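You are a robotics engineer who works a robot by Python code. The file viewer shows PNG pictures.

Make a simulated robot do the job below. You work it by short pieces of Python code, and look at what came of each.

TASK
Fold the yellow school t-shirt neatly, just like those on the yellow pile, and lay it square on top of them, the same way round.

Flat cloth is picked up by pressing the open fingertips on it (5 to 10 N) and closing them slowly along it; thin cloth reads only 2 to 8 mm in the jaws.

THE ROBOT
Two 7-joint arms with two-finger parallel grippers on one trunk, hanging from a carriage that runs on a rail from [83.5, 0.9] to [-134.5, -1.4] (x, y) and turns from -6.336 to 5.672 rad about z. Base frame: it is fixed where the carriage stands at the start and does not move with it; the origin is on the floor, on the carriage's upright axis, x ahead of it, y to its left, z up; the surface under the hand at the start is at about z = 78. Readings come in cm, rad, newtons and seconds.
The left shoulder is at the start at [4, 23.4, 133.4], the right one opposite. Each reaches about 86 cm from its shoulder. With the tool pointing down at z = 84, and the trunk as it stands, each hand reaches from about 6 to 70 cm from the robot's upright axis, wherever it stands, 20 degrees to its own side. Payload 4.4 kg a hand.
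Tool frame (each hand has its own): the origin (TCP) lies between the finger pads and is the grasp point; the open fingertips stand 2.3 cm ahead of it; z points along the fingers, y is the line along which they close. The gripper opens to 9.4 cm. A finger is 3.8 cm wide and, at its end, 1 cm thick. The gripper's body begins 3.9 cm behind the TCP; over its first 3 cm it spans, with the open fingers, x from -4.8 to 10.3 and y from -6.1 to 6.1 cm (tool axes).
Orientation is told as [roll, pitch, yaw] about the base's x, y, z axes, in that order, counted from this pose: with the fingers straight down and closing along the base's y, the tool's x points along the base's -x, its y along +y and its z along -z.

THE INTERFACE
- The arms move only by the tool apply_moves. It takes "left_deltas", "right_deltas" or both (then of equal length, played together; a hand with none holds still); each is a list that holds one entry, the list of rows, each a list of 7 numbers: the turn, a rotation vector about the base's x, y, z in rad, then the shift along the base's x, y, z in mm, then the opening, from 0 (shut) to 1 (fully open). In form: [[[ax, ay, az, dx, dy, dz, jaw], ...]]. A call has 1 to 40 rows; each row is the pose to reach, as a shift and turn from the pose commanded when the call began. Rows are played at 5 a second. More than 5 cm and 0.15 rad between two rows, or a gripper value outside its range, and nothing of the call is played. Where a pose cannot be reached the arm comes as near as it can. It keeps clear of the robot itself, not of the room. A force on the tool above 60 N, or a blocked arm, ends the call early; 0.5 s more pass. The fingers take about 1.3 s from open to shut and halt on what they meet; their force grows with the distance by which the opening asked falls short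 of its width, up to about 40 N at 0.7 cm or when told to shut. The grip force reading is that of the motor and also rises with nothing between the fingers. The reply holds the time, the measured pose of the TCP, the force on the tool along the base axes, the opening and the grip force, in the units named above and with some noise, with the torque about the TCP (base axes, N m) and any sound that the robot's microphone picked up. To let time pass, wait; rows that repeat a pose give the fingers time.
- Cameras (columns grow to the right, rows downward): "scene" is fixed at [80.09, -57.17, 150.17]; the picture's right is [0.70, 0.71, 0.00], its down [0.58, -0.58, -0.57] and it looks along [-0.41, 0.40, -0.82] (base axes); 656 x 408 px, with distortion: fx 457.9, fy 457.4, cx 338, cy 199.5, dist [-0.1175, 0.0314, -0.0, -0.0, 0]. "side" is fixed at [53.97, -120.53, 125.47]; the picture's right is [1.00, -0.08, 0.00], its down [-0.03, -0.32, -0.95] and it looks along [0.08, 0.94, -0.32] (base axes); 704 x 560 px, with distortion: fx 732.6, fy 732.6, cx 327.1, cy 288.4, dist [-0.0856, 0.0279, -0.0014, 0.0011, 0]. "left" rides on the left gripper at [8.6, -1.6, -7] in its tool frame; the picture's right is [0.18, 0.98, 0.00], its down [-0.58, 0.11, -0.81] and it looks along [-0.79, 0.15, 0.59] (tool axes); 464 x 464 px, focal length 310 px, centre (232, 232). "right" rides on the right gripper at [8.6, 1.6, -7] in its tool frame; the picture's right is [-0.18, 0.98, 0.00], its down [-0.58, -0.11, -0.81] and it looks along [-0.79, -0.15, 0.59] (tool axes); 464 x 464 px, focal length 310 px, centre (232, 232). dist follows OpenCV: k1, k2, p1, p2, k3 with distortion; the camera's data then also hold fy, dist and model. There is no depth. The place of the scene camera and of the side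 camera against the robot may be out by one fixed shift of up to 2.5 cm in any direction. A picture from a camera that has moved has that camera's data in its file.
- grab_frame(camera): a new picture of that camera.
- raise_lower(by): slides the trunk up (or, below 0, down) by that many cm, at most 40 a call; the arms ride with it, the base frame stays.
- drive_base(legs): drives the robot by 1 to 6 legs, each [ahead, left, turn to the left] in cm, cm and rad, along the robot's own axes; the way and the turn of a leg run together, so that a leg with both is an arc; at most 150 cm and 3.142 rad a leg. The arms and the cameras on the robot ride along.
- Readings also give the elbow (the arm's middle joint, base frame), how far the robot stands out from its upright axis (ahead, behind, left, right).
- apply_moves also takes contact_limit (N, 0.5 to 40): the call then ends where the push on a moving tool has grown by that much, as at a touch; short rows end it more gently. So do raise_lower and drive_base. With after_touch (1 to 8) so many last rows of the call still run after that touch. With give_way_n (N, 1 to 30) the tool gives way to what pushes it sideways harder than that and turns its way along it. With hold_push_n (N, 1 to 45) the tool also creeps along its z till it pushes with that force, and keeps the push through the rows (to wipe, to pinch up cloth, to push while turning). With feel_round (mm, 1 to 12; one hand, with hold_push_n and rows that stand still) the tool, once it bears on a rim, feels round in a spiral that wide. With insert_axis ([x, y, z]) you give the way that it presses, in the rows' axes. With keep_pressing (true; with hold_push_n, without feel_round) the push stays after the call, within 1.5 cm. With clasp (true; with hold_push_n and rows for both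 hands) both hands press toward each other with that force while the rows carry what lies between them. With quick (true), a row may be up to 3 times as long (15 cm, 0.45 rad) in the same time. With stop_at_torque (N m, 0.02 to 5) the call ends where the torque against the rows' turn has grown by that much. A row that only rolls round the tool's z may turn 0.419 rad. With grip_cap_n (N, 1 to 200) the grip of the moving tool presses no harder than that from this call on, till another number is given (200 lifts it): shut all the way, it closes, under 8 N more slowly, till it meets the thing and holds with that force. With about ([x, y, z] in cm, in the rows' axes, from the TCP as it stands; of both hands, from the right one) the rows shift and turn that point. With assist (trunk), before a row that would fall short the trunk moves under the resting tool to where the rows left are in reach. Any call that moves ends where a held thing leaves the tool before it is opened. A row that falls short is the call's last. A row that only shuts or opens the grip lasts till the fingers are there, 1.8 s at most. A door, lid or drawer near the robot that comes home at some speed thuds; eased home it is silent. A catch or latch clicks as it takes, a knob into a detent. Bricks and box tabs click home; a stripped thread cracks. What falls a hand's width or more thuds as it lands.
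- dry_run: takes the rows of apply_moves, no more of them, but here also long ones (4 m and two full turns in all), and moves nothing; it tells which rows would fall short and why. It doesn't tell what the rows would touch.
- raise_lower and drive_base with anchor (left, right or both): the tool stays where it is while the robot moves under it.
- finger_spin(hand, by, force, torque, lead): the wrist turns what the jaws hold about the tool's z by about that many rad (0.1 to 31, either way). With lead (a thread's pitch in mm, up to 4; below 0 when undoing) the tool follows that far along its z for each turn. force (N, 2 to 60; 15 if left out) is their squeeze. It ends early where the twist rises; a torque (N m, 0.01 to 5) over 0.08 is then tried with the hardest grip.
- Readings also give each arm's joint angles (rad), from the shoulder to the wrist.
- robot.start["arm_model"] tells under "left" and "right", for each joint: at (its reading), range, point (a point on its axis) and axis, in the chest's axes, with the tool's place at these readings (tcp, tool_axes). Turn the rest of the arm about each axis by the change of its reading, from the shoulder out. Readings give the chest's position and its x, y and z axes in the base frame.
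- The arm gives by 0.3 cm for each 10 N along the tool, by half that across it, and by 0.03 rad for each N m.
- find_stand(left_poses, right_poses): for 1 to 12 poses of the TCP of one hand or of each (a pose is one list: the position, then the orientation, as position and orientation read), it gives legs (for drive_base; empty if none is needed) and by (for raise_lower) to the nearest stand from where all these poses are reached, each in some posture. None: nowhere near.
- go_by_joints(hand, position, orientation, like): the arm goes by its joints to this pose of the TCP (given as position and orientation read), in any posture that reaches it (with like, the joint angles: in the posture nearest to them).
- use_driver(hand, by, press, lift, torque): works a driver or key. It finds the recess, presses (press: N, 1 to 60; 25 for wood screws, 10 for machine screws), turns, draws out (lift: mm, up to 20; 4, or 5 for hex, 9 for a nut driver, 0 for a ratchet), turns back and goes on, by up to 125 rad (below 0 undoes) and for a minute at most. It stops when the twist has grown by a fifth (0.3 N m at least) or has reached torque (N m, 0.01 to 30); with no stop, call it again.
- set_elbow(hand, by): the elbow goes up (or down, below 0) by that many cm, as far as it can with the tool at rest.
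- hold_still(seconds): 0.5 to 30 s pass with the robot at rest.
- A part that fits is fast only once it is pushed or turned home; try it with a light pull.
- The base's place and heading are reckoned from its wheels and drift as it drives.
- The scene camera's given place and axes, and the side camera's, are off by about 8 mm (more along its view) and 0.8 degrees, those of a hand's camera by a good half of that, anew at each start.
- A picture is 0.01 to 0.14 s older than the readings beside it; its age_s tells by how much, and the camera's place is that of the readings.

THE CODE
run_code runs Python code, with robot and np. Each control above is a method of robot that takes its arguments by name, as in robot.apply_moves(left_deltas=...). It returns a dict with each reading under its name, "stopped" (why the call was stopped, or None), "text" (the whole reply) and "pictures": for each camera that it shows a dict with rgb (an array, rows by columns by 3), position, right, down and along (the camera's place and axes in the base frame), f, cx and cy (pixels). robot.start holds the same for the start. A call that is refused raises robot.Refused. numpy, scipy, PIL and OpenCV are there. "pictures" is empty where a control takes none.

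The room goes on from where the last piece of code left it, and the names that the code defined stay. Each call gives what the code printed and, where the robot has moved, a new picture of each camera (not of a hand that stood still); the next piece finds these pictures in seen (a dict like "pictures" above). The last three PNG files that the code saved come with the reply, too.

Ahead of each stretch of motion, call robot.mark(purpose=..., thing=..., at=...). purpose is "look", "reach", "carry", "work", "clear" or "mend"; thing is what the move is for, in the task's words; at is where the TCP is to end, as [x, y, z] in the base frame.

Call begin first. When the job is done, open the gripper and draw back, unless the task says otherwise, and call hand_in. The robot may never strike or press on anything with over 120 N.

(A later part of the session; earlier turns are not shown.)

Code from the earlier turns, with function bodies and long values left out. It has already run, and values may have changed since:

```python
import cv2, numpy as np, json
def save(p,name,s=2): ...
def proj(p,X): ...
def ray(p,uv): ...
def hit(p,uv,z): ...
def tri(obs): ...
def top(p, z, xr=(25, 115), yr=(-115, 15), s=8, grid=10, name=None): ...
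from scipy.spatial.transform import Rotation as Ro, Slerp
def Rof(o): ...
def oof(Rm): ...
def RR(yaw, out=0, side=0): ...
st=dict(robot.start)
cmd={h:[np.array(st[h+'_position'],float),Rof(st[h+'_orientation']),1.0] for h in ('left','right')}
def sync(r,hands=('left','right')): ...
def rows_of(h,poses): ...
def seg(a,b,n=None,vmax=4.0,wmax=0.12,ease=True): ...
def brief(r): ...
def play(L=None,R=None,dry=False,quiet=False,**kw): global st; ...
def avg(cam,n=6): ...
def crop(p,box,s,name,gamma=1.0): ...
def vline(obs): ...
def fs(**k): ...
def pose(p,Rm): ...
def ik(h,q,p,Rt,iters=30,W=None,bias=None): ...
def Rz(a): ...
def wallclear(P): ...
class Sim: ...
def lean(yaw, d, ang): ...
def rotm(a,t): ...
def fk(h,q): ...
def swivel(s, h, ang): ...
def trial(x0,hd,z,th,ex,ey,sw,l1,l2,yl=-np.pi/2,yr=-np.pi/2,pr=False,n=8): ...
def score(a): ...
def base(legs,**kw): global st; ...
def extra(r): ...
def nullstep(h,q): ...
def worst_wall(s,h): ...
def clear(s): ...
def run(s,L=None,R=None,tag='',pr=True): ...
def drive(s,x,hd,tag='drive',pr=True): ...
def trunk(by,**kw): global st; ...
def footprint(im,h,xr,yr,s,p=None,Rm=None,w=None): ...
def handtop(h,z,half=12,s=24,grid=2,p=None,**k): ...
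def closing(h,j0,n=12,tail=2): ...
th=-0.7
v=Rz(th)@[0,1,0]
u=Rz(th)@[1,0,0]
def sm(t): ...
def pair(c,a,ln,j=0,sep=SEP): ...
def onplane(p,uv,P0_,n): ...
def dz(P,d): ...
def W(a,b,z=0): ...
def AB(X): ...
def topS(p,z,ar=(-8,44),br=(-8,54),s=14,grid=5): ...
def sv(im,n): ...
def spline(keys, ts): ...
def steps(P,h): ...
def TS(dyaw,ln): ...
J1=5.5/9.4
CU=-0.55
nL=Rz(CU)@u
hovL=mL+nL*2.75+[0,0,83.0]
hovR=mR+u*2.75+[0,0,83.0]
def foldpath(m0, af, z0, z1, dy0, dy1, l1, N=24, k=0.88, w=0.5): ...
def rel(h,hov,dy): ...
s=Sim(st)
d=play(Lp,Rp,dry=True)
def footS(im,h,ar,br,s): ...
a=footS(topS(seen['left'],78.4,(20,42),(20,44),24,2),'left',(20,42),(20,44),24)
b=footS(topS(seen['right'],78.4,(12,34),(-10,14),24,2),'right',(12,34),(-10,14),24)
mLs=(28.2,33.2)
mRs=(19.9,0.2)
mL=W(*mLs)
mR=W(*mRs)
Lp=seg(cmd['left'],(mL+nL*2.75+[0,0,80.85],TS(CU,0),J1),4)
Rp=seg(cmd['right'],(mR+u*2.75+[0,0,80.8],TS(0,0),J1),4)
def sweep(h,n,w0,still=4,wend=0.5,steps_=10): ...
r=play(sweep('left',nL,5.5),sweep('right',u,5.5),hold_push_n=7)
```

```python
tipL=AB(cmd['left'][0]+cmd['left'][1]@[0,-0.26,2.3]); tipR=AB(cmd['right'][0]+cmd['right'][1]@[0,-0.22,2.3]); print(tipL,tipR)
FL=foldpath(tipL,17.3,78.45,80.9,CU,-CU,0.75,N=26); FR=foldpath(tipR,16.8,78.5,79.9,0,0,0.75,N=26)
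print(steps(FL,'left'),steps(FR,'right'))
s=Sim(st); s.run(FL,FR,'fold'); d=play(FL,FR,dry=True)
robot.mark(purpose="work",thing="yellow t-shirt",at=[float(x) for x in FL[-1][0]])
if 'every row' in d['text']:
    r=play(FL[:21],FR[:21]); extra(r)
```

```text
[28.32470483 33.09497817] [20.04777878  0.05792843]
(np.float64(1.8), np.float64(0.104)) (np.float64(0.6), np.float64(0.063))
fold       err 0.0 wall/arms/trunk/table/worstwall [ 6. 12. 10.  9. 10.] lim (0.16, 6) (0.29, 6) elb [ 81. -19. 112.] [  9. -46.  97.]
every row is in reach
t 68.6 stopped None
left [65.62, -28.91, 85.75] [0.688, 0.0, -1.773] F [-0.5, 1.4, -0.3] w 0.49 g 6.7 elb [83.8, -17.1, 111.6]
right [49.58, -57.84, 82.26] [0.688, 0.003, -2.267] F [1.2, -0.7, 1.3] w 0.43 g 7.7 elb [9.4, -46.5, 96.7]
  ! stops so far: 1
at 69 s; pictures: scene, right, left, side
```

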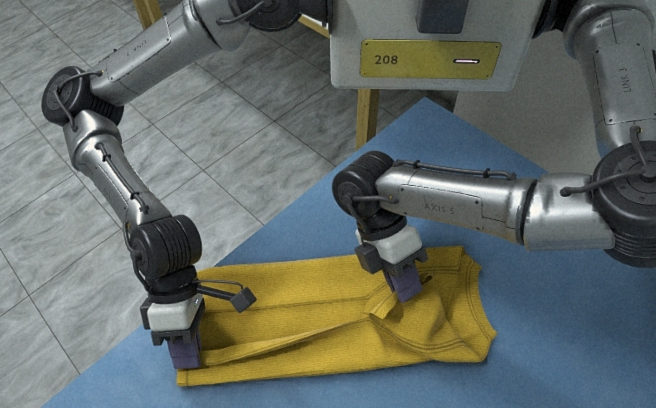

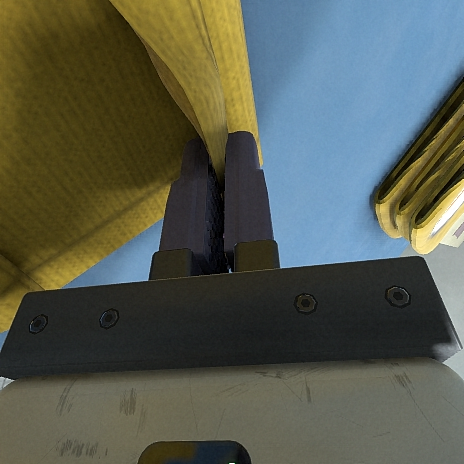

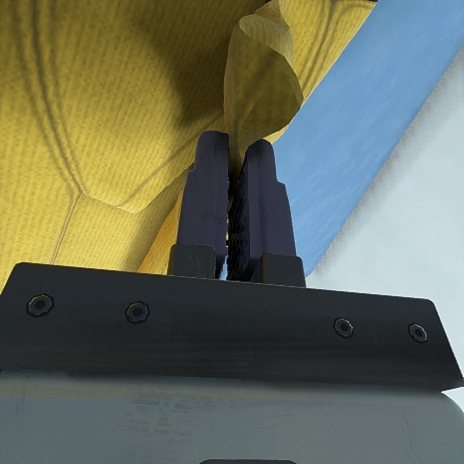

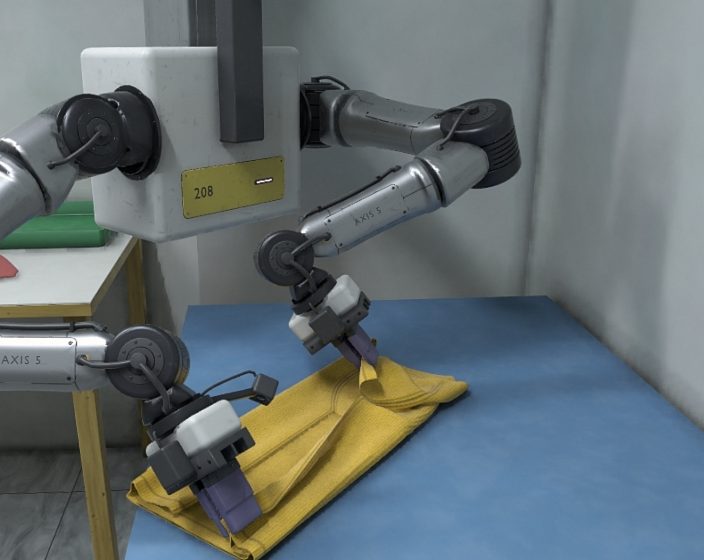

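```python
S3=avg('side',4); C3=avg('scene',4)
sv(np.vstack([topS(C3,78.7,(-8,24),s=16),topS(S3,78.7,(-8,24),s=16)]),'z1.png')
crop(C3,(150,230,520,408),4,'z2.png',0.8); crop(S3,(120,310,490,560),4,'z3.png',0.8)
```

```text
at 69 s; pictures: z1.png, z2.png, z3.png
```

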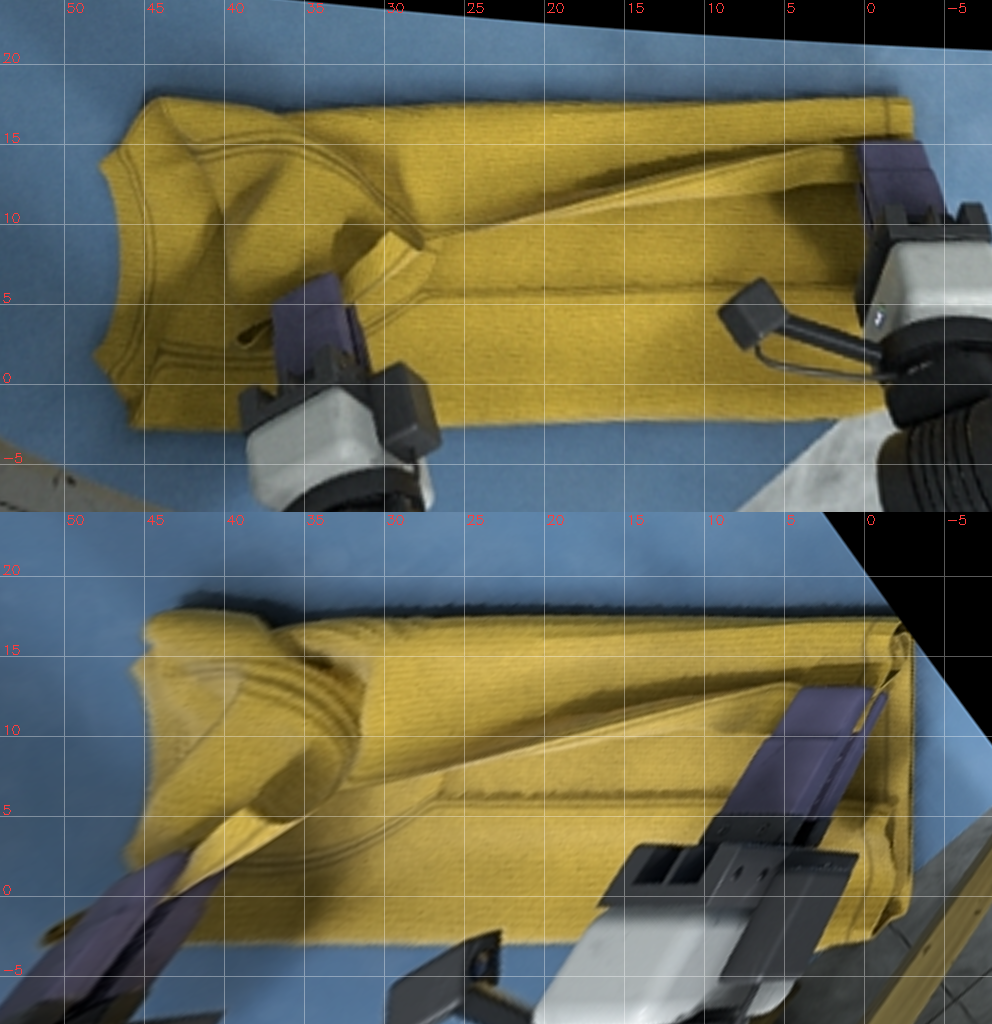

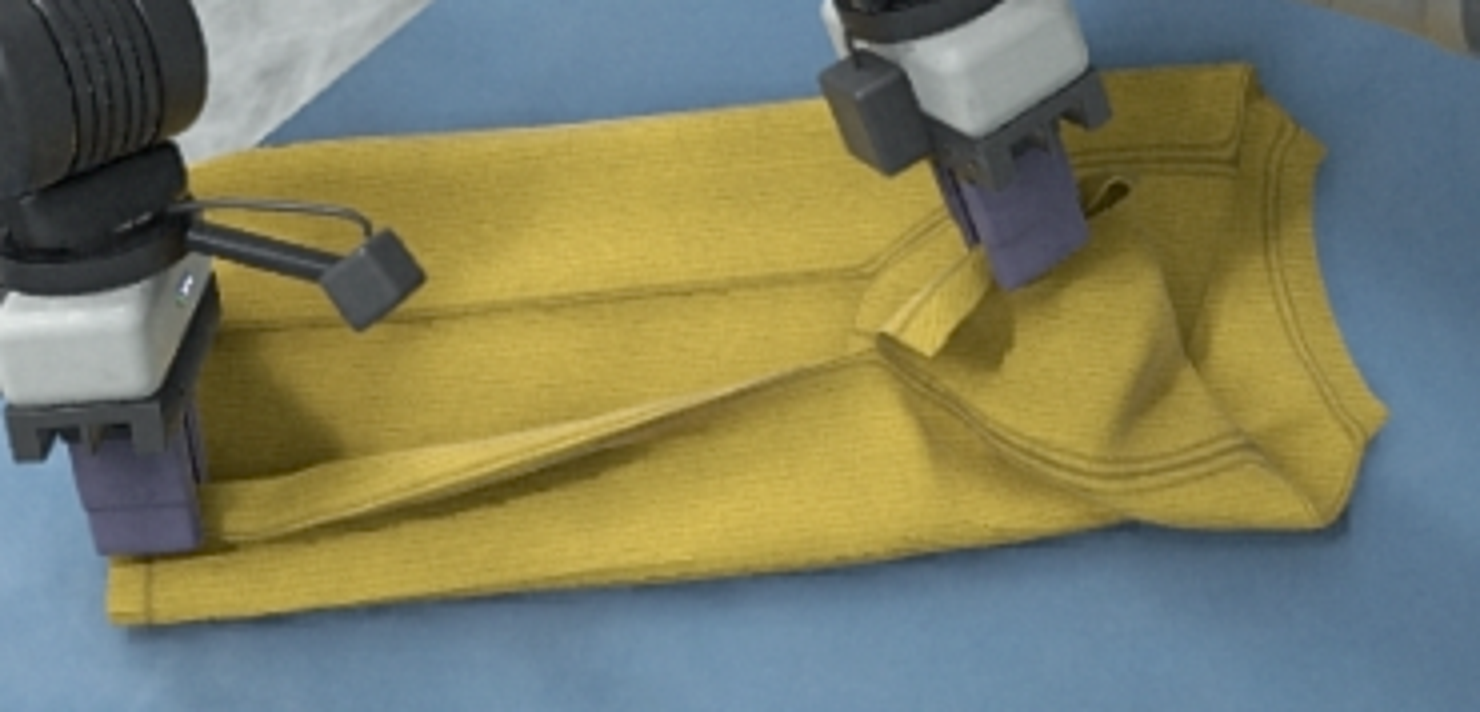

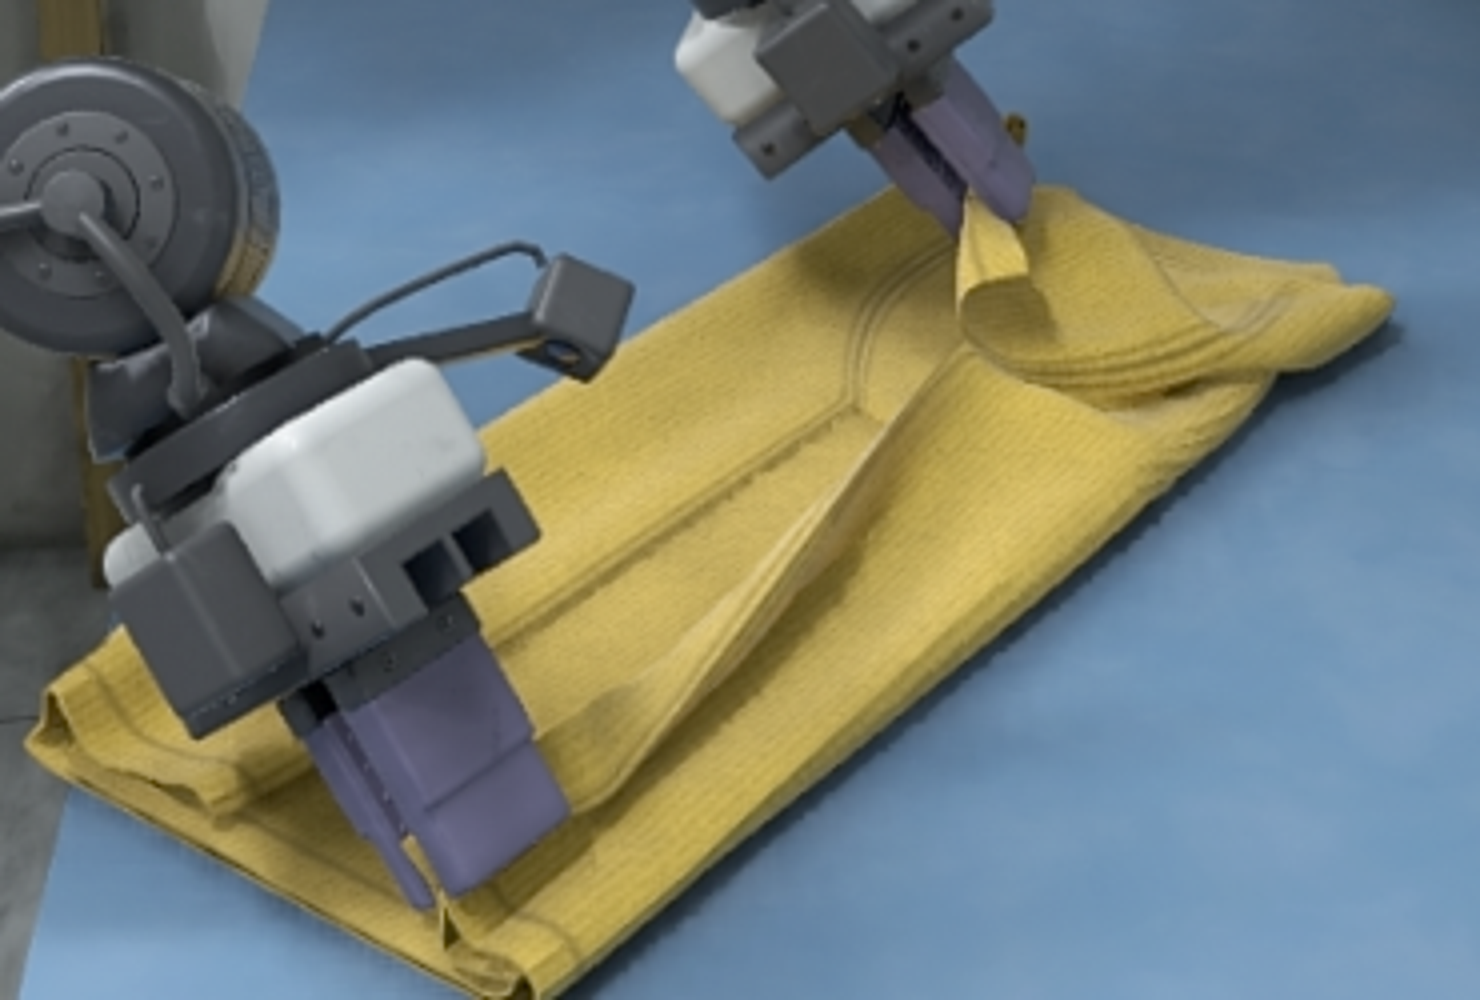

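```python
def off(P,d): n=len(P); return [(p+np.array(d)*(i+1)/n,Rm,j) for i,(p,Rm,j) in enumerate(P)]
EL=off(FL[21:],-0.6*u-0.3*v+[0,0,0.2]); ER=off(FR[21:],-0.5*u+[0,0,0.1])
def letgo(P,w0,w1,back,up,Rend):
    p,Rm,_=P; y=Rm[:,1]*np.sign(Rm[2,1]); z=Rm[:,2]; q=p+y*(w1-w0)/2
    return spline([P,(p+y*(w1-w0)/4,Rm,(w0+w1)/2/9.4),(q,Rm,w1/9.4),(q-0.3*z,Rm,w1/9.4),(q-back*z,Rm,w1/9.4),(q-(back+1)*z+[0,0,up],Rend,w1/9.4+0.1)],[0,1,3,5,10,15])
GL=letgo(EL[-1],0.5,3.6,4.5,6,TS(-CU,0.3)); GR=letgo(ER[-1],0.45,3.6,4.5,6,TS(0,0.3))
Lp=EL+GL; Rp=ER+GR; print(steps(Lp,'left'),steps(Rp,'right'))
s=Sim(st); s.run(Lp,Rp,'letgo'); d=play(Lp,Rp,dry=True)
if 'every row' in d['text']:
    r=play(EL,ER); extra(r)
    robot.mark(purpose="clear",thing="yellow t-shirt",at=[float(x) for x in GL[-1][0]])
    if not r['stopped']: r=play(GL,GR); extra(r)
```

```text
(np.float64(1.7), np.float64(0.133)) (np.float64(1.7), np.float64(0.133))
letgo      err 0.0 wall/arms/trunk/table/worstwall [ 6. 10. 10.  9. 16.] lim (0.16, 2) (0.22, 4) elb [ 86. -15. 117.] [ 12. -50. 101.]
every row is in reach
t 70.2 stopped None
left [64.05, -28.1, 82.48] [0.744, 0.005, -1.724] F [-0.8, 0.4, 0.1] w 0.49 g 6.7 elb [80.6, -19.0, 110.5]
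right [48.87, -57.24, 81.51] [0.74, 0.0, -2.269] F [1.0, 0.2, 2.9] w 0.43 g 8.2 elb [8.3, -45.7, 96.9]
  ! stops so far: 1
t 73.8 stopped None
left [61.36, -27.7, 93.55] [0.298, 0.004, -1.721] F [-0.4, 1.1, -1.4] w 4.51 g 0.1 elb [86.3, -15.1, 116.0]
right [46.72, -55.57, 92.64] [0.295, 0.003, -2.269] F [0.0, -1.4, 0.2] w 4.59 g 0.0 elb [11.4, -49.9, 101.1]
  ! stops so far: 1
at 74 s; pictures: scene, right, left, side
```

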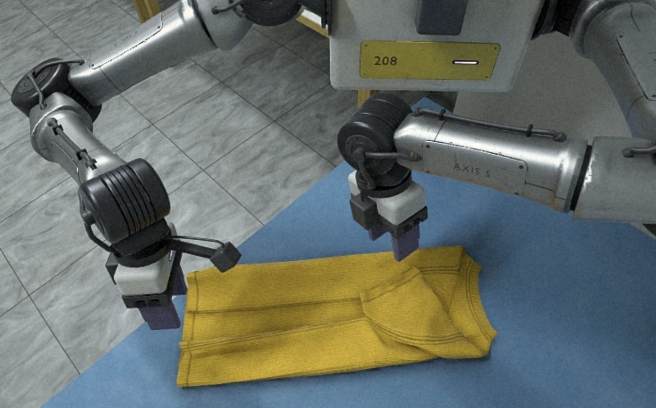

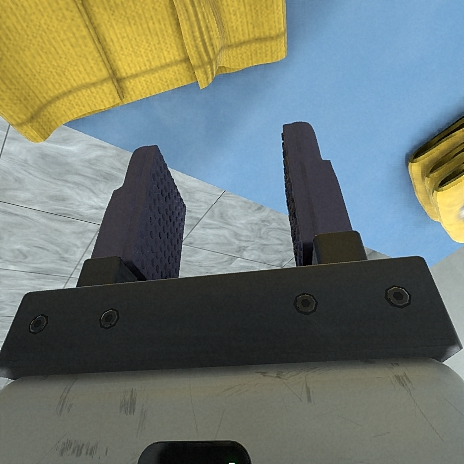

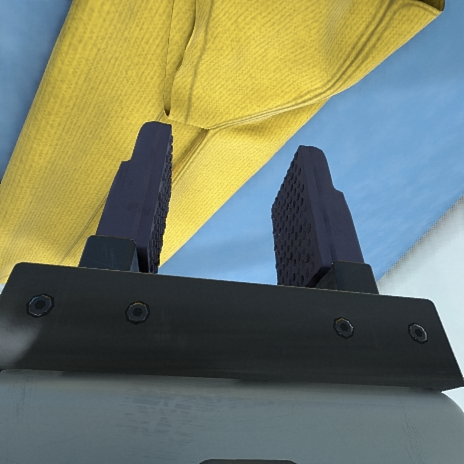

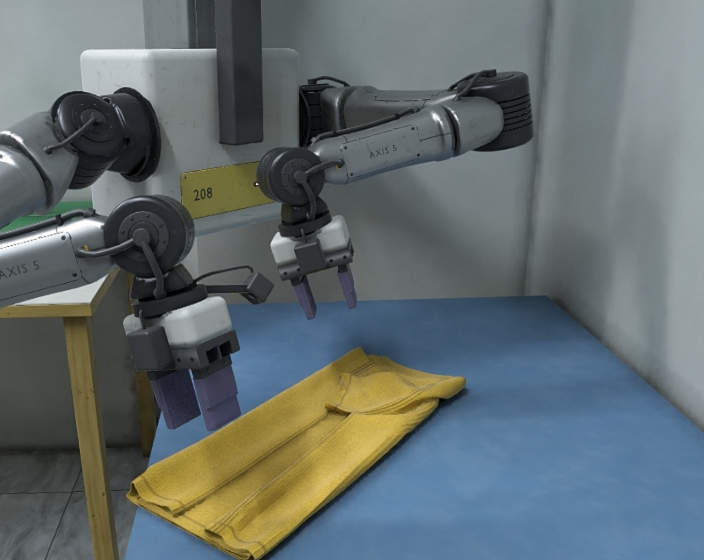

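```python
S4=avg('side',4); C4=avg('scene',4); R4=avg('right',3); L4=avg('left',3)
sv(np.vstack([topS(C4,78.7,(-8,24),s=16),topS(S4,78.7,(-8,24),s=16)]),'z1.png')
sv(np.vstack([topS(R4,78.7,(-8,24),s=16),topS(L4,78.7,(-8,24),s=16)]),'z2.png')
crop(S4,(120,310,490,560),4,'z3.png',0.8)
```

```text
at 74 s; pictures: z1.png, z2.png, z3.png
```

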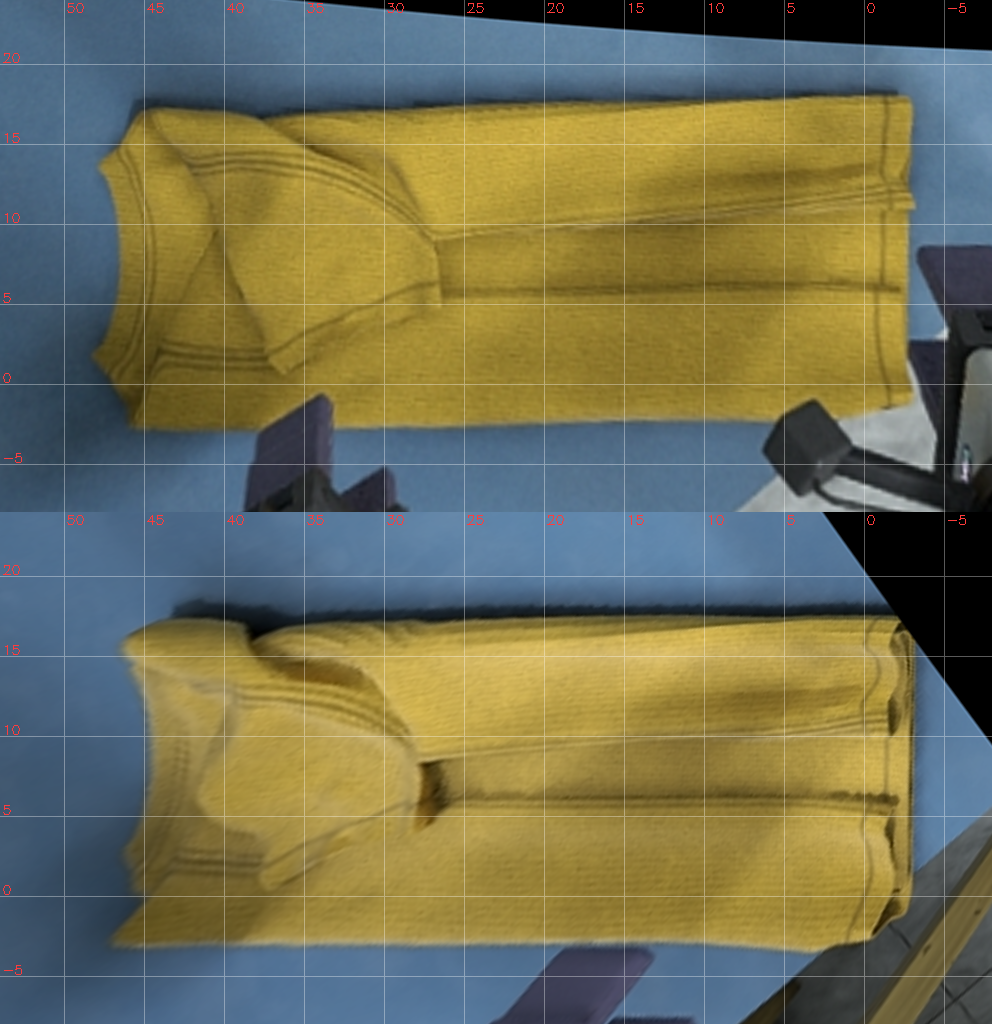

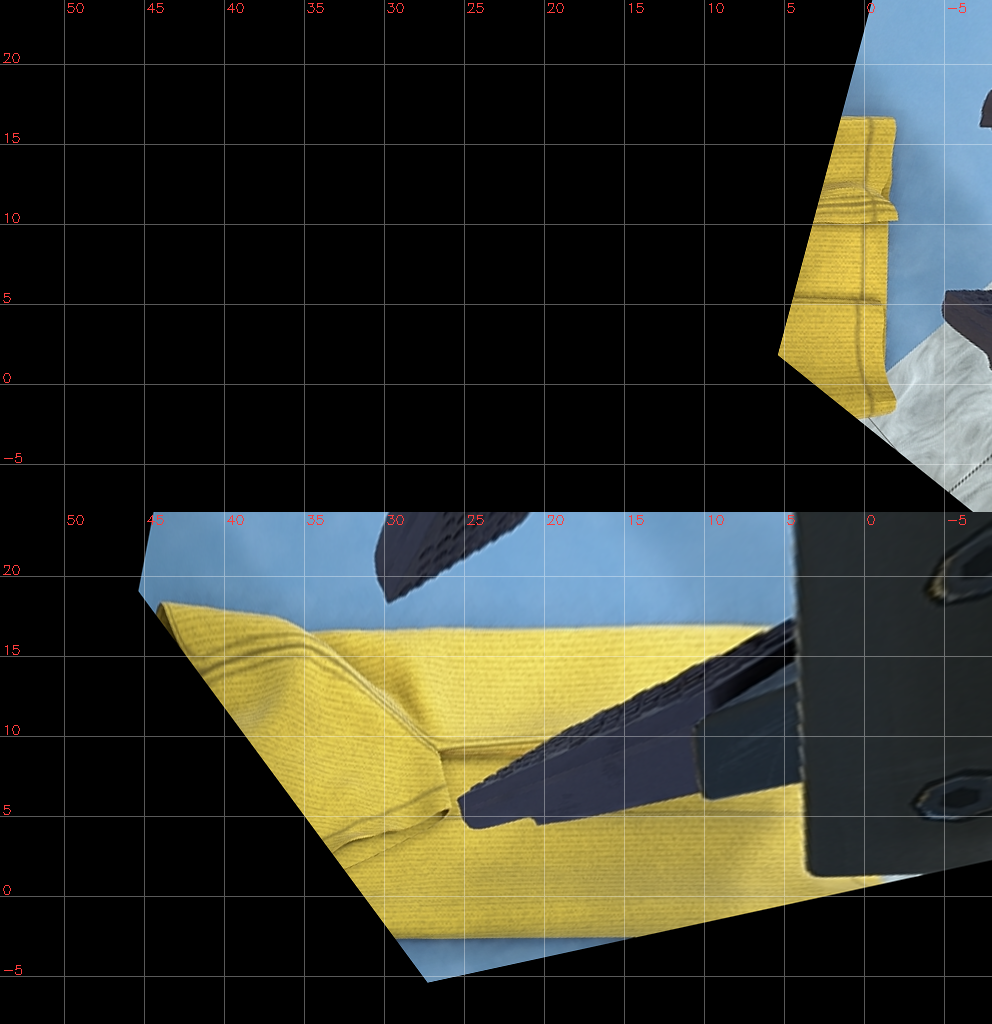

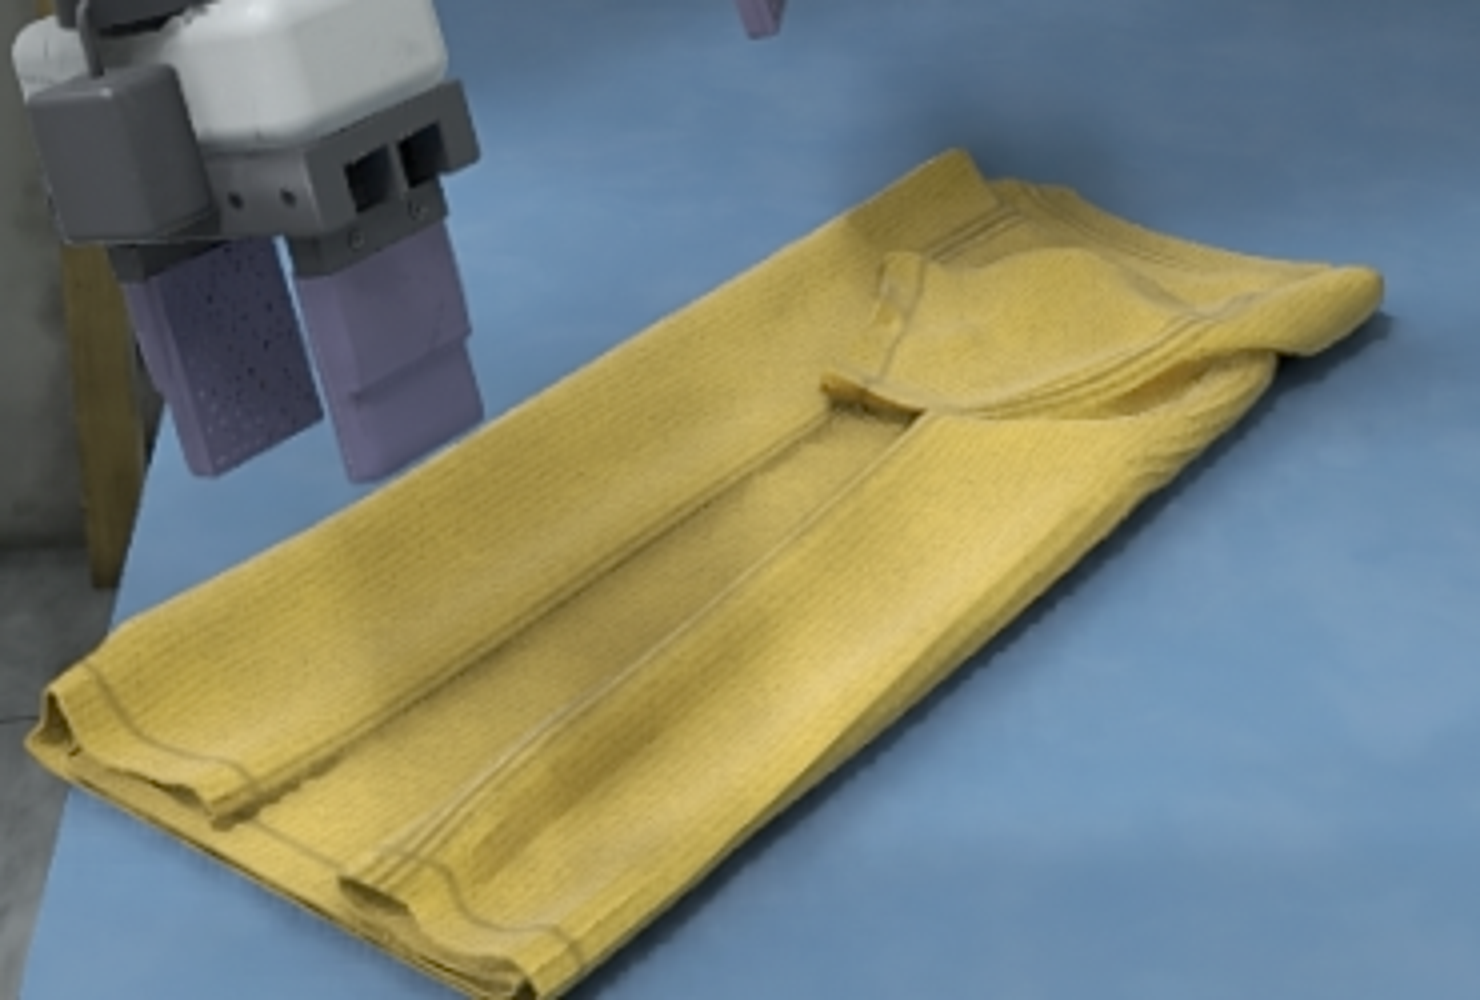

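```python
def dirv(a): return np.array([np.cos(a),np.sin(a),0.])
VL=0.12  # outward lean of each tool, keeps the wrists apart
def hempair(c,al,ln,sep,jl=0,jr=0,w=0.8):
    # c: middle between the inner fingertips; al: direction hem->collar; ln>0: fingers point away from the collar
    f=dirv(al); uu=dirv(al-np.pi/2); out=[]
    for sg,j in ((1,jl),(-1,jr)):
        yaw=(al-np.pi/2)+(-np.pi if sg>0 else 0)
        Rm=rotm(np.cross([0,0,-1],-f),ln)@lean(yaw,-sg*uu,VL)
        yy=Rm[:,1]*np.sign(Rm[:,1]@f)
        out.append((c+sg*uu*sep/2-Rm[:,2]*2.3-yy*w/2,Rm,j))
    return out
AL0=th+np.pi/2; HS=14.4
H0=W(7.6,2.6,78.7)
def bez(P,t):
    P=[np.array(p,float) for p in P]
    while len(P)>1: P=[a*(1-t)+b*t for a,b in zip(P,P[1:])]
    return P[0]
def trailer(H0,H1,N=26,d=30,hgt=10.5):
    Q=H0[:2]+d*dirv(AL0)[:2]; L_=[];R_=[]; als=[]
    for i in range(1,N+1):
        t=i/N; t=0.5*t+0.5*sm(t)
        p=bez([H0[:2],H0[:2]+9*dirv(np.radians(190))[:2],np.array(H1)+11*dirv(np.radians(-35))[:2],H1],t)
        Q=p+d*(Q-p)/np.linalg.norm(Q-p); al=np.arctan2(*(Q-p)[::-1]); als.append(al)
        a,b=hempair(np.r_[p,H0[2]+hgt*(1-(1-min(1,t*1.6))**2)],al-0.06*t,-0.12-0.2*t,HS); L_.append(a); R_.append(b)
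    return L_,R_,als[-1]
TL,TR,al1=trailer(H0,(20.5,-37.5)); print('alpha',np.degrees(al1))
def foldover(c0,M,al0,al1,tipEnd,l0,l1,N=26,top=17.0):
    L_=[];R_=[]
    for i in range(1,N+1):
        t=i/N; t=0.5*t+0.5*sm(t)
        p=bez([c0,np.r_[c0[:2]+0.3*(M-c0)[:2],78+top+3.5],np.r_[tipEnd[:2]+0.12*(M-tipEnd)[:2],78+top+4.5],tipEnd],t)
        a,b=hempair(p,al0+(al1-al0)*t,l0+(l1-l0)*sm(t),HS); L_.append(a); R_.append(b)
    return L_,R_
def test2(x0,hd,z,pr=True):
    s=Sim(st); s.drive(x0,hd,pr=pr); s.z=z
    a,b=hempair(H0+[0,0,2.5],AL0,-0.12,HS,J1,J1,5.5)
    res=[s.run(seg(s.pose('left'),a,16),seg(s.pose('right'),b,16),'reach',pr)]
    res.append(s.run(TL[::2],TR[::2],'trailer',pr))
    M=np.array([35.5,-36.5,78]); FL_,FR_=foldover(np.array([20.5,-37.5,89.2]),M,al1-0.06,al1,M+19*dirv(al1)+[0,0,3.3],-0.32,0.6,N=14)
    res.append(s.run(FL_,FR_,'fold',pr)); 
    if pr: print({h:s.q[h].round(2) for h in s.q})
    return s
for a in [(38,-1.35,112.8),(42.8,-1.4,112.8),(34,-1.25,112.8)]: print(a); s2=test2(*a)
```

```text
alpha 1.4005825887222405
(38, -1.35, 112.8)
drive      wall [ 6. 12. 12. 23. 16.] tcp [ 39. -33.  94.] [ 12. -50.  93.]
reach      err 0.0 wall/arms/trunk/table/worstwall [18.  4. 12. 15. 23.] lim (0.4, 6) (0.3, 4) elb [ 67. -35. 107.] [  7. -40.  94.]
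trailer    err 20.7 wall/arms/trunk/table/worstwall [18.  4.  8. 13. 34.] lim (0.0, 2) (0.0, 4) elb [ 52. -35. 110.] [-14. -30. 119.]
fold       err 20.6 wall/arms/trunk/table/worstwall [15. -2.  4. 12. 15.] lim (0.0, 2) (0.0, 3) elb [ 88. -22. 100.] [ 40. -37. 115.]
{'left': array([ 1.13,  0.65, -1.42,  1.76,  1.71, -1.15, -2.41]), 'right': array([ 1.7 , -0.4 , -2.15,  1.58,  1.89, -1.53,  1.99])}
(42.8, -1.4, 112.8)
drive      wall [ 6. 12. 12. 23. 16.] tcp [ 42. -33.  94.] [ 15. -48.  93.]
reach      err 0.0 wall/arms/trunk/table/worstwall [19.  4. 12. 15. 21.] lim (0.39, 2) (0.3, 4) elb [ 69. -36. 107.] [  8. -38.  94.]
trailer    err 28.9 wall/arms/trunk/table/worstwall [19.  4.  8. 13. 31.] lim (0.0, 2) (0.0, 4) elb [ 55. -35. 109.] [-15. -20. 114.]
fold       err 29.0 wall/arms/trunk/table/worstwall [12. -1.  4. 12. 12.] lim (0.0, 2) (0.0, 3) elb [ 90. -25.  99.] [ 43. -37. 119.]
{'left': array([ 1.13,  0.62, -1.44,  1.8 ,  1.65, -1.1 , -2.28]), 'right': array([ 1.8 , -0.4 , -2.22,  1.72,  1.92, -1.4 ,  2.  ])}
(34, -1.25, 112.8)
drive      wall [ 6. 12. 12. 23. 16.] tcp [ 39. -33.  94.] [ 14. -52.  93.]
reach      err 0.0 wall/arms/trunk/table/worstwall [16.  4. 11. 15. 26.] lim (0.3, 2) (0.3, 4) elb [ 62. -33. 106.] [  6. -43.  94.]
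trailer    err 21.9 wall/arms/trunk/table/worstwall [16.  2.  8. 13. 38.] lim (0.0, 2) (0.0, 4) elb [ 51. -33. 109.] [-13. -37. 120.]
fold       err 21.6 wall/arms/trunk/table/worstwall [16. -3.  4. 12. 18.] lim (0.0, 2) (0.0, 3) elb [ 84. -19.  99.] [ 40. -37. 115.]
{'left': array([ 1.13,  0.58, -1.4 ,  1.65,  1.75, -1.23, -2.54]), 'right': array([ 1.7 , -0.4 , -2.17,  1.48,  1.95, -1.53,  1.98])}
at 74 s; pictures: none, as the robot has not moved
```

```python
def test2(x0,hd,z,yc,pr=True,lend=0.55):
    s=Sim(st); s.x=x0; s.y=0.0106*x0; s.hd=hd; s.z=z
    TL,TR,al1=trailer(H0,(19.5,yc-1),N=9,hgt=8)
    a,b=hempair(H0+[0,0,2.5],AL0,-0.12,HS,J1,J1,5.5)
    res=[s.run(seg(s.pose('left'),a,8),seg(s.pose('right'),b,8),'reach',pr)]
    res.append(s.run(TL,TR,'trailer',pr))
    M=np.array([35.5,yc,78]); FL_,FR_=foldover(np.array([19.5,yc-1,86.7]),M,al1-0.06,al1,M+19*dirv(al1)+[0,0,3.3],-0.32,lend,N=10)
    res.append(s.run(FL_,FR_,'fold',pr)); 
    if pr: print(np.degrees(al1),{h:s.q[h].round(2) for h in s.q})
    return max(r[0] for r in res),np.min([r[1] for r in res],0),min(min(r[2]['left'][0],r[2]['right'][0]) for r in res),s
out=[]
for x0 in (28,34,40,46):
  for hd in (-1.4,-1.57,-1.75):
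    for z in (122,130):
      for yc in (-37,-42):
        e,c,l,_=test2(x0,hd,z,yc,False); out.append((x0,hd,z,yc,round(e,1),c.round(0),l))
for o in out:
    if o[4]<0.3: print(o)
```

```text
at 74 s; pictures: none, as the robot has not moved
```

```python
for o in sorted(out,key=lambda o:o[4])[:10]: print(o)
e,c,l,s=test2(38,-1.57,128,-42)
s=Sim(st); s.x=38; s.y=.4; s.hd=-1.57; s.z=128
TL,TR,al1=trailer(H0,(19.5,-43),N=9,hgt=8); a,b=hempair(H0+[0,0,2.5],AL0,-0.12,HS,J1,J1,5.5)
s.run(seg(s.pose('left'),a,8),seg(s.pose('right'),b,8),'reach')
M=np.array([35.5,-42,78]); FL_,FR_=foldover(np.array([19.5,-43,86.7]),M,al1-0.06,al1,M+19*dirv(al1)+[0,0,3.3],-0.32,0.55,N=10)
for a,b in zip(TL+FL_,TR+FR_):
    e=s.run([a],[b],pr=False); print(round(e[0],1),a[0].round(0),b[0].round(0),s.q['left'].round(1),s.q['right'].round(1),e[1].round(0))
```

```text
(40, -1.75, 122, -42, np.float64(1.3), array([13.,  4.,  4., 13., 13.]), 0.0)
(40, -1.75, 130, -37, np.float64(1.6), array([15.,  4., -1., 13., 15.]), 0.0)
(34, -1.57, 122, -42, np.float64(2.1), array([17.,  4.,  4., 13., 17.]), 0.0)
(40, -1.75, 130, -42, np.float64(2.6), array([14.,  4., -0., 12., 15.]), 0.0)
(28, -1.4, 122, -42, np.float64(3.0), array([19.,  0.,  4., 13., 23.]), 0.0)
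(40, -1.75, 122, -37, np.float64(3.0), array([13.,  4.,  4., 13., 13.]), 0.0)
(34, -1.57, 122, -37, np.float64(3.9), array([16.,  4.,  4., 13., 17.]), 0.0)
(34, -1.57, 130, -37, np.float64(4.4), array([18.,  4., -1., 13., 19.]), 0.0)
(28, -1.4, 122, -37, np.float64(4.8), array([19.,  1.,  4., 13., 22.]), 0.0)
(46, -1.75, 122, -42, np.float64(6.8), array([10.,  4.,  7., 13., 11.]), 0.0)
reach      err 0.0 wall/arms/trunk/table/worstwall [23.  4. 10. 15. 22.] lim (0.44, 6) (0.3, 4) elb [ 67. -38. 115.] [ 10. -33. 105.]
trailer    err 8.7 wall/arms/trunk/table/worstwall [23.  4.  6. 14. 36.] lim (0.0, 2) (0.36, 4) elb [ 44. -34. 114.] [-15. -16. 108.]
fold       err 5.9 wall/arms/trunk/table/worstwall [17.  2.  5. 13. 17.] lim (0.0, 2) (0.0, 6) elb [ 85. -23. 106.] [ 32. -31. 109.]
8.13657072635885 {'left': array([ 0.69,  0.75, -1.16,  1.59,  1.45, -1.03, -2.45]), 'right': array([ 1.  , -0.4 , -1.98,  1.16,  1.03, -1.79,  1.57])}
reach      err 0.0 wall/arms/trunk/table/worstwall [23.  4. 10. 15. 22.] lim (0.44, 6) (0.3, 4) elb [ 67. -38. 115.] [ 10. -33. 105.]
0.0 [ 51. -59.  83.] [ 40. -49.  83.] [ 1.2  0.2 -1.9  0.9  1.7 -1.2 -1.6] [ 0.8  0.2 -1.3  1.4  1.  -1.3  0.3] [23.  4. 10. 14. 36.]
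0.0 [ 47. -59.  85.] [ 37. -48.  85.] [ 1.3  0.2 -1.9  0.9  1.7 -1.3 -1.7] [ 0.8  0.3 -1.3  1.5  1.  -1.4  0.3] [23.  4. 11. 16. 38.]
0.0 [ 43. -59.  87.] [ 34. -47.  87.] [ 1.3  0.1 -1.9  0.8  1.7 -1.3 -1.7] [ 0.8  0.4 -1.3  1.6  1.  -1.4  0.4] [23.  4. 12. 18. 42.]
0.0 [ 39. -58.  88.] [ 31. -46.  88.] [ 1.3 -0.1 -1.9  0.7  1.7 -1.4 -1.8] [ 0.8  0.5 -1.2  1.7  1.  -1.4  0.5] [23.  4. 11. 19. 46.]
0.0 [ 34. -57.  89.] [ 28. -44.  89.] [ 1.3 -0.2 -1.9  0.6  1.7 -1.4 -1.9] [ 0.7  0.6 -1.2  1.9  1.  -1.4  0.7] [23.  4.  9. 21. 49.]
0.0 [ 29. -56.  89.] [ 24. -41.  89.] [ 1.2 -0.3 -1.9  0.4  1.7 -1.5 -2. ] [ 0.7  0.7 -1.1  2.   1.  -1.3  0.8] [23.  4.  8. 23. 49.]
2.1 [ 25. -54.  89.] [ 22. -39.  89.] [ 1.1 -0.4 -1.5  0.4  1.1 -1.6 -2. ] [ 0.6  0.8 -1.1  2.   1.  -1.3  0.9] [23.  4.  7. 24. 48.]
5.6 [ 21. -52.  89.] [ 19. -37.  89.] [ 1.1 -0.4 -1.5  0.5  1.1 -1.6 -2. ] [ 0.5  0.9 -1.1  2.1  1.  -1.2  0.9] [23.  5.  6. 25. 46.]
8.7 [ 19. -51.  89.] [ 18. -36.  89.] [ 1.1 -0.4 -1.6  0.5  1.2 -1.6 -1.9] [ 0.5  1.  -1.1  2.2  1.  -1.2  1. ] [23.  6.  7. 26. 45.]
5.8 [ 20. -50.  91.] [ 19. -36.  91.] [ 1.1 -0.4 -1.5  0.6  1.2 -1.7 -2. ] [ 0.5  0.9 -1.1  2.2  1.  -1.3  1. ] [23.  5.  7. 27. 45.]
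0.0 [ 23. -50.  93.] [ 21. -35.  93.] [ 1.2 -0.3 -1.5  0.7  1.2 -1.7 -1.9] [ 0.6  0.9 -1.1  2.3  0.9 -1.4  1.1] [23.  4.  7. 29. 43.]
0.0 [ 27. -50.  96.] [ 25. -35.  96.] [ 1.2 -0.1 -1.5  1.1  1.2 -1.7 -1.8] [ 0.7  0.7 -1.1  2.3  0.9 -1.6  1.2] [23.  4.  9. 29. 40.]
0.0 [ 32. -49.  97.] [ 31. -34.  97.] [ 1.2  0.1 -1.4  1.4  1.2 -1.7 -1.8] [ 0.8  0.5 -1.2  2.3  0.8 -1.8  1.4] [23.  4. 11. 28. 38.]
0.0 [ 39. -49.  98.] [ 37. -34.  98.] [ 1.1  0.3 -1.3  1.6  1.3 -1.6 -1.8] [ 0.9  0.3 -1.4  2.1  0.8 -2.   1.5] [23.  4. 11. 26. 32.]
0.0 [ 45. -48.  96.] [ 43. -33.  96.] [ 1.   0.5 -1.3  1.7  1.3 -1.4 -1.9] [ 1.   0.1 -1.6  1.9  1.  -2.   1.7] [23.  4. 10. 25. 25.]
0.0 [ 50. -47.  94.] [ 48. -33.  94.] [ 0.9  0.7 -1.2  1.8  1.3 -1.3 -2.1] [ 1.1 -0.1 -1.7  1.7  1.  -2.   1.7] [20.  4.  8. 24. 20.]
0.0 [ 53. -47.  90.] [ 51. -32.  90.] [ 0.8  0.7 -1.2  1.7  1.4 -1.2 -2.2] [ 1.1 -0.3 -1.8  1.5  1.  -1.9  1.6] [18.  3.  7. 20. 17.]
0.0 [ 55. -47.  87.] [ 53. -32.  87.] [ 0.7  0.8 -1.2  1.7  1.4 -1.1 -2.4] [ 1.  -0.4 -1.9  1.3  1.  -1.9  1.6] [17.  3.  6. 16. 17.]
0.0 [ 56. -47.  83.] [ 54. -32.  83.] [ 0.7  0.8 -1.2  1.6  1.4 -1.  -2.5] [ 1.  -0.4 -2.   1.2  1.  -1.8  1.6] [18.  2.  5. 13. 17.]
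at 74 s; pictures: none, as the robot has not moved
```

```python
def trailer(H0,H1,N=26,d=30,hgt=16.5):
    Q=H0[:2]+d*dirv(AL0)[:2]; L_=[];R_=[]; als=[]
    for i in range(1,N+1):
        t=i/N; t=0.5*t+0.5*sm(t)
        p=bez([H0[:2],H0[:2]+7*dirv(np.radians(200))[:2],np.array(H1)+11*dirv(np.radians(-40))[:2],H1],t)
        Q=p+d*(Q-p)/np.linalg.norm(Q-p); al=np.arctan2(*(Q-p)[::-1]); als.append(al)
        a,b=hempair(np.r_[p,H0[2]+hgt*(1-(1-min(1,t*1.4))**2)],al-0.08*t,-0.12,HS); L_.append(a); R_.append(b)
    return L_,R_,als[-1]
def foldover(c0,M,al0,al1,tipEnd,l0,l1,N=26,top=17.0):
    L_=[];R_=[]
    for i in range(1,N+1):
        t=i/N; t=0.5*t+0.5*sm(t)
        p=bez([c0,np.r_[c0[:2]+0.9*(M-c0)[:2],78+top+2.5],np.r_[tipEnd[:2]+0.1*(M-tipEnd)[:2],78+top+1.0],tipEnd],t)
        a,b=hempair(p,al0+(al1-al0)*t,l0+(l1-l0)*sm(t),HS); L_.append(a); R_.append(b)
    return L_,R_
def test2(x0,hd,z,yc,pr=True,lend=0.5):
    s=Sim(st); s.x=x0; s.y=0.0106*x0; s.hd=hd; s.z=z
    TL,TR,al1=trailer(H0,(24,yc),N=9)
    a,b=hempair(H0+[0,0,2.5],AL0,-0.12,HS,J1,J1,5.5)
    res=[s.run(seg(s.pose('left'),a,8),seg(s.pose('right'),b,8),'reach',pr)]
    res.append(s.run(TL,TR,'trailer',pr))
    M=np.array([24,yc,78])+11.5*dirv(al1); FL_,FR_=foldover(np.array([24,yc,95.2]),M,al1-0.08,al1,M+19*dirv(al1)+[0,0,3.3],-0.12,lend,N=10)
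    res.append(s.run(FL_,FR_,'fold',pr)); 
    if pr: print(np.degrees(al1),{h:s.q[h].round(2) for h in s.q})
    return max(r[0] for r in res),np.min([r[1] for r in res],0),min(min(r[2]['left'][0],r[2]['right'][0]) for r in res),s
out=[]
for x0 in (32,36,40,44):
  for hd in (-1.45,-1.6,-1.75):
    for z in (118,126):
      for yc in (-37,-41):
        e,c,l,_=test2(x0,hd,z,yc,False); out.append((x0,hd,z,yc,round(float(e),1),c.round(0),l))
for o in sorted(out,key=lambda o:o[4]-o[6])[:12]: print(o)
```

```text
(40, -1.6, 118, -41, 0.0, array([12.,  4.,  8., 13., 13.]), 0.02)
(32, -1.45, 118, -41, 0.0, array([17.,  3.,  7., 13., 18.]), 0.0)
(32, -1.45, 126, -41, 0.0, array([19.,  4.,  4., 13., 20.]), 0.0)
(36, -1.45, 126, -41, 0.0, array([17.,  4.,  6., 13., 17.]), 0.0)
(36, -1.6, 126, -41, 0.0, array([16.,  4.,  3., 13., 16.]), 0.0)
(40, -1.45, 126, -41, 0.0, array([15.,  4.,  7., 13., 16.]), 0.0)
(40, -1.6, 126, -37, 0.0, array([14.,  4.,  6., 13., 14.]), 0.0)
(40, -1.6, 126, -41, 0.0, array([14.,  4.,  6., 13., 14.]), 0.0)
(40, -1.75, 126, -41, 0.0, array([14.,  4.,  3., 13., 13.]), 0.0)
(44, -1.6, 118, -41, 0.0, array([11.,  4.,  8., 13., 11.]), 0.0)
(44, -1.6, 126, -41, 0.0, array([13.,  4.,  7., 13., 13.]), 0.0)
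(44, -1.75, 118, -37, 0.0, array([11.,  4.,  5., 13., 11.]), 0.0)
at 74 s; pictures: none, as the robot has not moved
```

```python
e,c,l,s2=test2(42.8,-1.62,120,-41,True)
OFF=np.radians(35)
def toolF(off=OFF):
    z=np.array([np.cos(off),np.sin(off),0]); x=np.array([-np.sin(off),np.cos(off),0]); return np.c_[x,np.cross(z,x),z]
def FP(tcp,al,pitch,j=0,off=OFF):
    # al: where the packet's axis points at pitch 0; pitch 90 deg = hanging; beyond = turned over, pointing to al+180
    return (np.array(tcp,float),Rz(al)@Ro.from_euler('y',pitch).as_matrix()@toolF(off),j)
def test3(s0,x0,hd,z,sg,al=0.14,yc=-39.5,pr=True,early=False):
    s=s0.copy(); res=[]
    res.append(s.run(seg(s.pose('left'),([72,-35,98],lean(-2.9,[0,-1],0.1),1),8),None,'left away',pr))
    if early: s.drive(x0,hd,pr=pr); s.z=z
    g=np.array([35.0,yc,78.8]); pre=g-8*dirv(al+OFF)
    mid=FP(pre+[-2,0,14],al,0.8)
    res.append(s.run(None,seg(s.pose('right'),mid,8)+seg(mid,FP(pre,al,0.15),6)+[FP(g,al,0.15)],'sandwich',pr))
    if pr: print(s.q['right'].round(2))
    top_=g+15*dirv(al)+[0,0,28]
    res.append(s.run(None,[FP(g+(top_-g)*t,al,0.15+(np.pi/2-0.15)*t) for t in np.linspace(0,1,9)],'lift',pr))
    if pr: print(s.q['right'].round(2))
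    done=0
    if not early:
        h0=s.hd; s.drive(x0,hd,pr=pr); s.z=z; done=hd-h0
    p0=s.state('right')[0]; aend=-0.12+sg*np.pi; a0=al+done; p1=np.array([66,-80,108.])
    res.append(s.run(None,[FP(p0+(p1-p0)*t,a0+(aend-a0)*t,np.pi/2+0.3*t*t) for t in np.linspace(0,1,16)],'spin',pr))
    if pr: print(s.q['right'].round(2))
    p2=np.array([70.5,-96.3,104.]); 
    res.append(s.run(None,[FP(p1+(p2-p1)*t,aend,np.pi/2+0.3+(np.pi/2-0.3-0.4)*min(1,t*1.3)) for t in np.linspace(0,1,8)],'out',pr))
    if pr: print(s.q['right'].round(2))
    p3=np.array([51.2,-94,85.7])
    res.append(s.run(None,[FP(p2+(p3-p2)*t,aend,np.pi-0.4+0.15*t) for t in np.linspace(0,1,8)],'lay',pr))
    if pr: print(s.q['right'].round(2))
    return s
for sg in (1,-1):
    print('spin',sg); test3(s2,64,-0.76,106,sg)
```

```text
reach      err 0.0 wall/arms/trunk/table/worstwall [24.  4. 12. 15. 19.] lim (0.43, 6) (0.3, 4) elb [ 72. -41. 112.] [ 10. -32.  99.]
trailer    err 0.0 wall/arms/trunk/table/worstwall [24.  4. 10. 16. 29.] lim (0.16, 2) (0.07, 4) elb [ 52. -40. 119.] [ -9. -22. 105.]
fold       err 0.0 wall/arms/trunk/table/worstwall [12.  4.  8. 13. 12.] lim (0.24, 2) (0.0, 6) elb [ 91. -31. 110.] [ 32. -36. 108.]
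8.180752106812315 {'left': array([ 1.2 ,  0.85, -1.76,  1.9 ,  1.5 , -0.79, -2.02]), 'right': array([ 1.26, -0.31, -2.  ,  1.61,  1.26, -1.78,  1.81])}
spin 1
left away  err 0.0 wall/arms/trunk/table/worstwall [ 2.  0.  8. 13.  2.] lim (0.06, 4) (9, 0) elb [101. -19. 118.] [ 32. -36. 108.]
sandwich   err 0.0 wall/arms/trunk/table/worstwall [2. 4. 9. 9. 2.] lim (9, 0) (0.2, 2) elb [101. -19. 118.] [  6. -27.  95.]
[ 0.77  0.42 -1.34  1.15  2.38 -1.55 -0.31]
lift       err 0.0 wall/arms/trunk/table/worstwall [ 2. 10. 12.  9.  2.] lim (9, 0) (0.36, 6) elb [101. -19. 118.] [ 19. -40. 123.]
[ 1.65  0.03 -1.66  1.55  2.24 -1.64  1.32]
drive      wall [-14.  10.  12.  30. -14.] tcp [110.  -0.  98.] [ 97. -19. 107.]
spin       err 0.0 wall/arms/trunk/table/worstwall [-14.  10.  12.  16. -14.] lim (9, 0) (0.03, 6) elb [116.  32. 104.] [ 36. -52. 116.]
[ 2.37  1.2  -2.23  1.54  1.34 -1.22 -1.79]
out        err 0.0 wall/arms/trunk/table/worstwall [-14.  34.  21.  16. -14.] lim (9, 0) (0.34, 3) elb [116.  32. 104.] [ 45. -56. 108.]
[ 1.7   1.04 -1.72  0.77  2.26 -0.43 -2.47]
lay        err 0.0 wall/arms/trunk/table/worstwall [-14.  34.  21.   4. -14.] lim (9, 0) (0.0, 7) elb [116.  32. 104.] [ 38. -51.  90.]
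[ 0.51  1.    0.1   0.76  1.98 -0.75 -3.  ]
spin -1
left away  err 0.0 wall/arms/trunk/table/worstwall [ 2.  0.  8. 13.  2.] lim (0.06, 4) (9, 0) elb [101. -19. 118.] [ 32. -36. 108.]
sandwich   err 0.0 wall/arms/trunk/table/worstwall [2. 4. 9. 9. 2.] lim (9, 0) (0.2, 2) elb [101. -19. 118.] [  6. -27.  95.]
[ 0.77  0.42 -1.34  1.15  2.38 -1.55 -0.31]
lift       err 0.0 wall/arms/trunk/table/worstwall [ 2. 10. 12.  9.  2.] lim (9, 0) (0.36, 6) elb [101. -19. 118.] [ 19. -40. 123.]
[ 1.65  0.03 -1.66  1.55  2.24 -1.64  1.32]
drive      wall [-14.  10.  12.  30. -14.] tcp [110.  -0.  98.] [ 97. -19. 107.]
spin       err 28.3 wall/arms/trunk/table/worstwall [-14.  10.  12.  16. -14.] lim (9, 0) (0.0, 3) elb [116.  32. 104.] [ 55. -56. 112.]
[ 1.86  0.73 -2.57  0.03  2.86 -1.27  3.  ]
out        err 28.3 wall/arms/trunk/table/worstwall [-14.  34.  19.  16. -14.] lim (9, 0) (0.0, 3) elb [116.  32. 104.] [ 57. -56. 106.]
[ 1.55  0.72 -1.55  0.03  2.86 -0.75  3.  ]
lay        err 11.2 wall/arms/trunk/table/worstwall [-14.  34.  19.   4. -14.] lim (9, 0) (0.0, 4) elb [116.  32. 104.] [ 47. -55.  97.]
[ 1.11  0.95 -0.82  0.03  2.69 -0.99  2.83]
at 74 s; pictures: none, as the robot has not moved
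```

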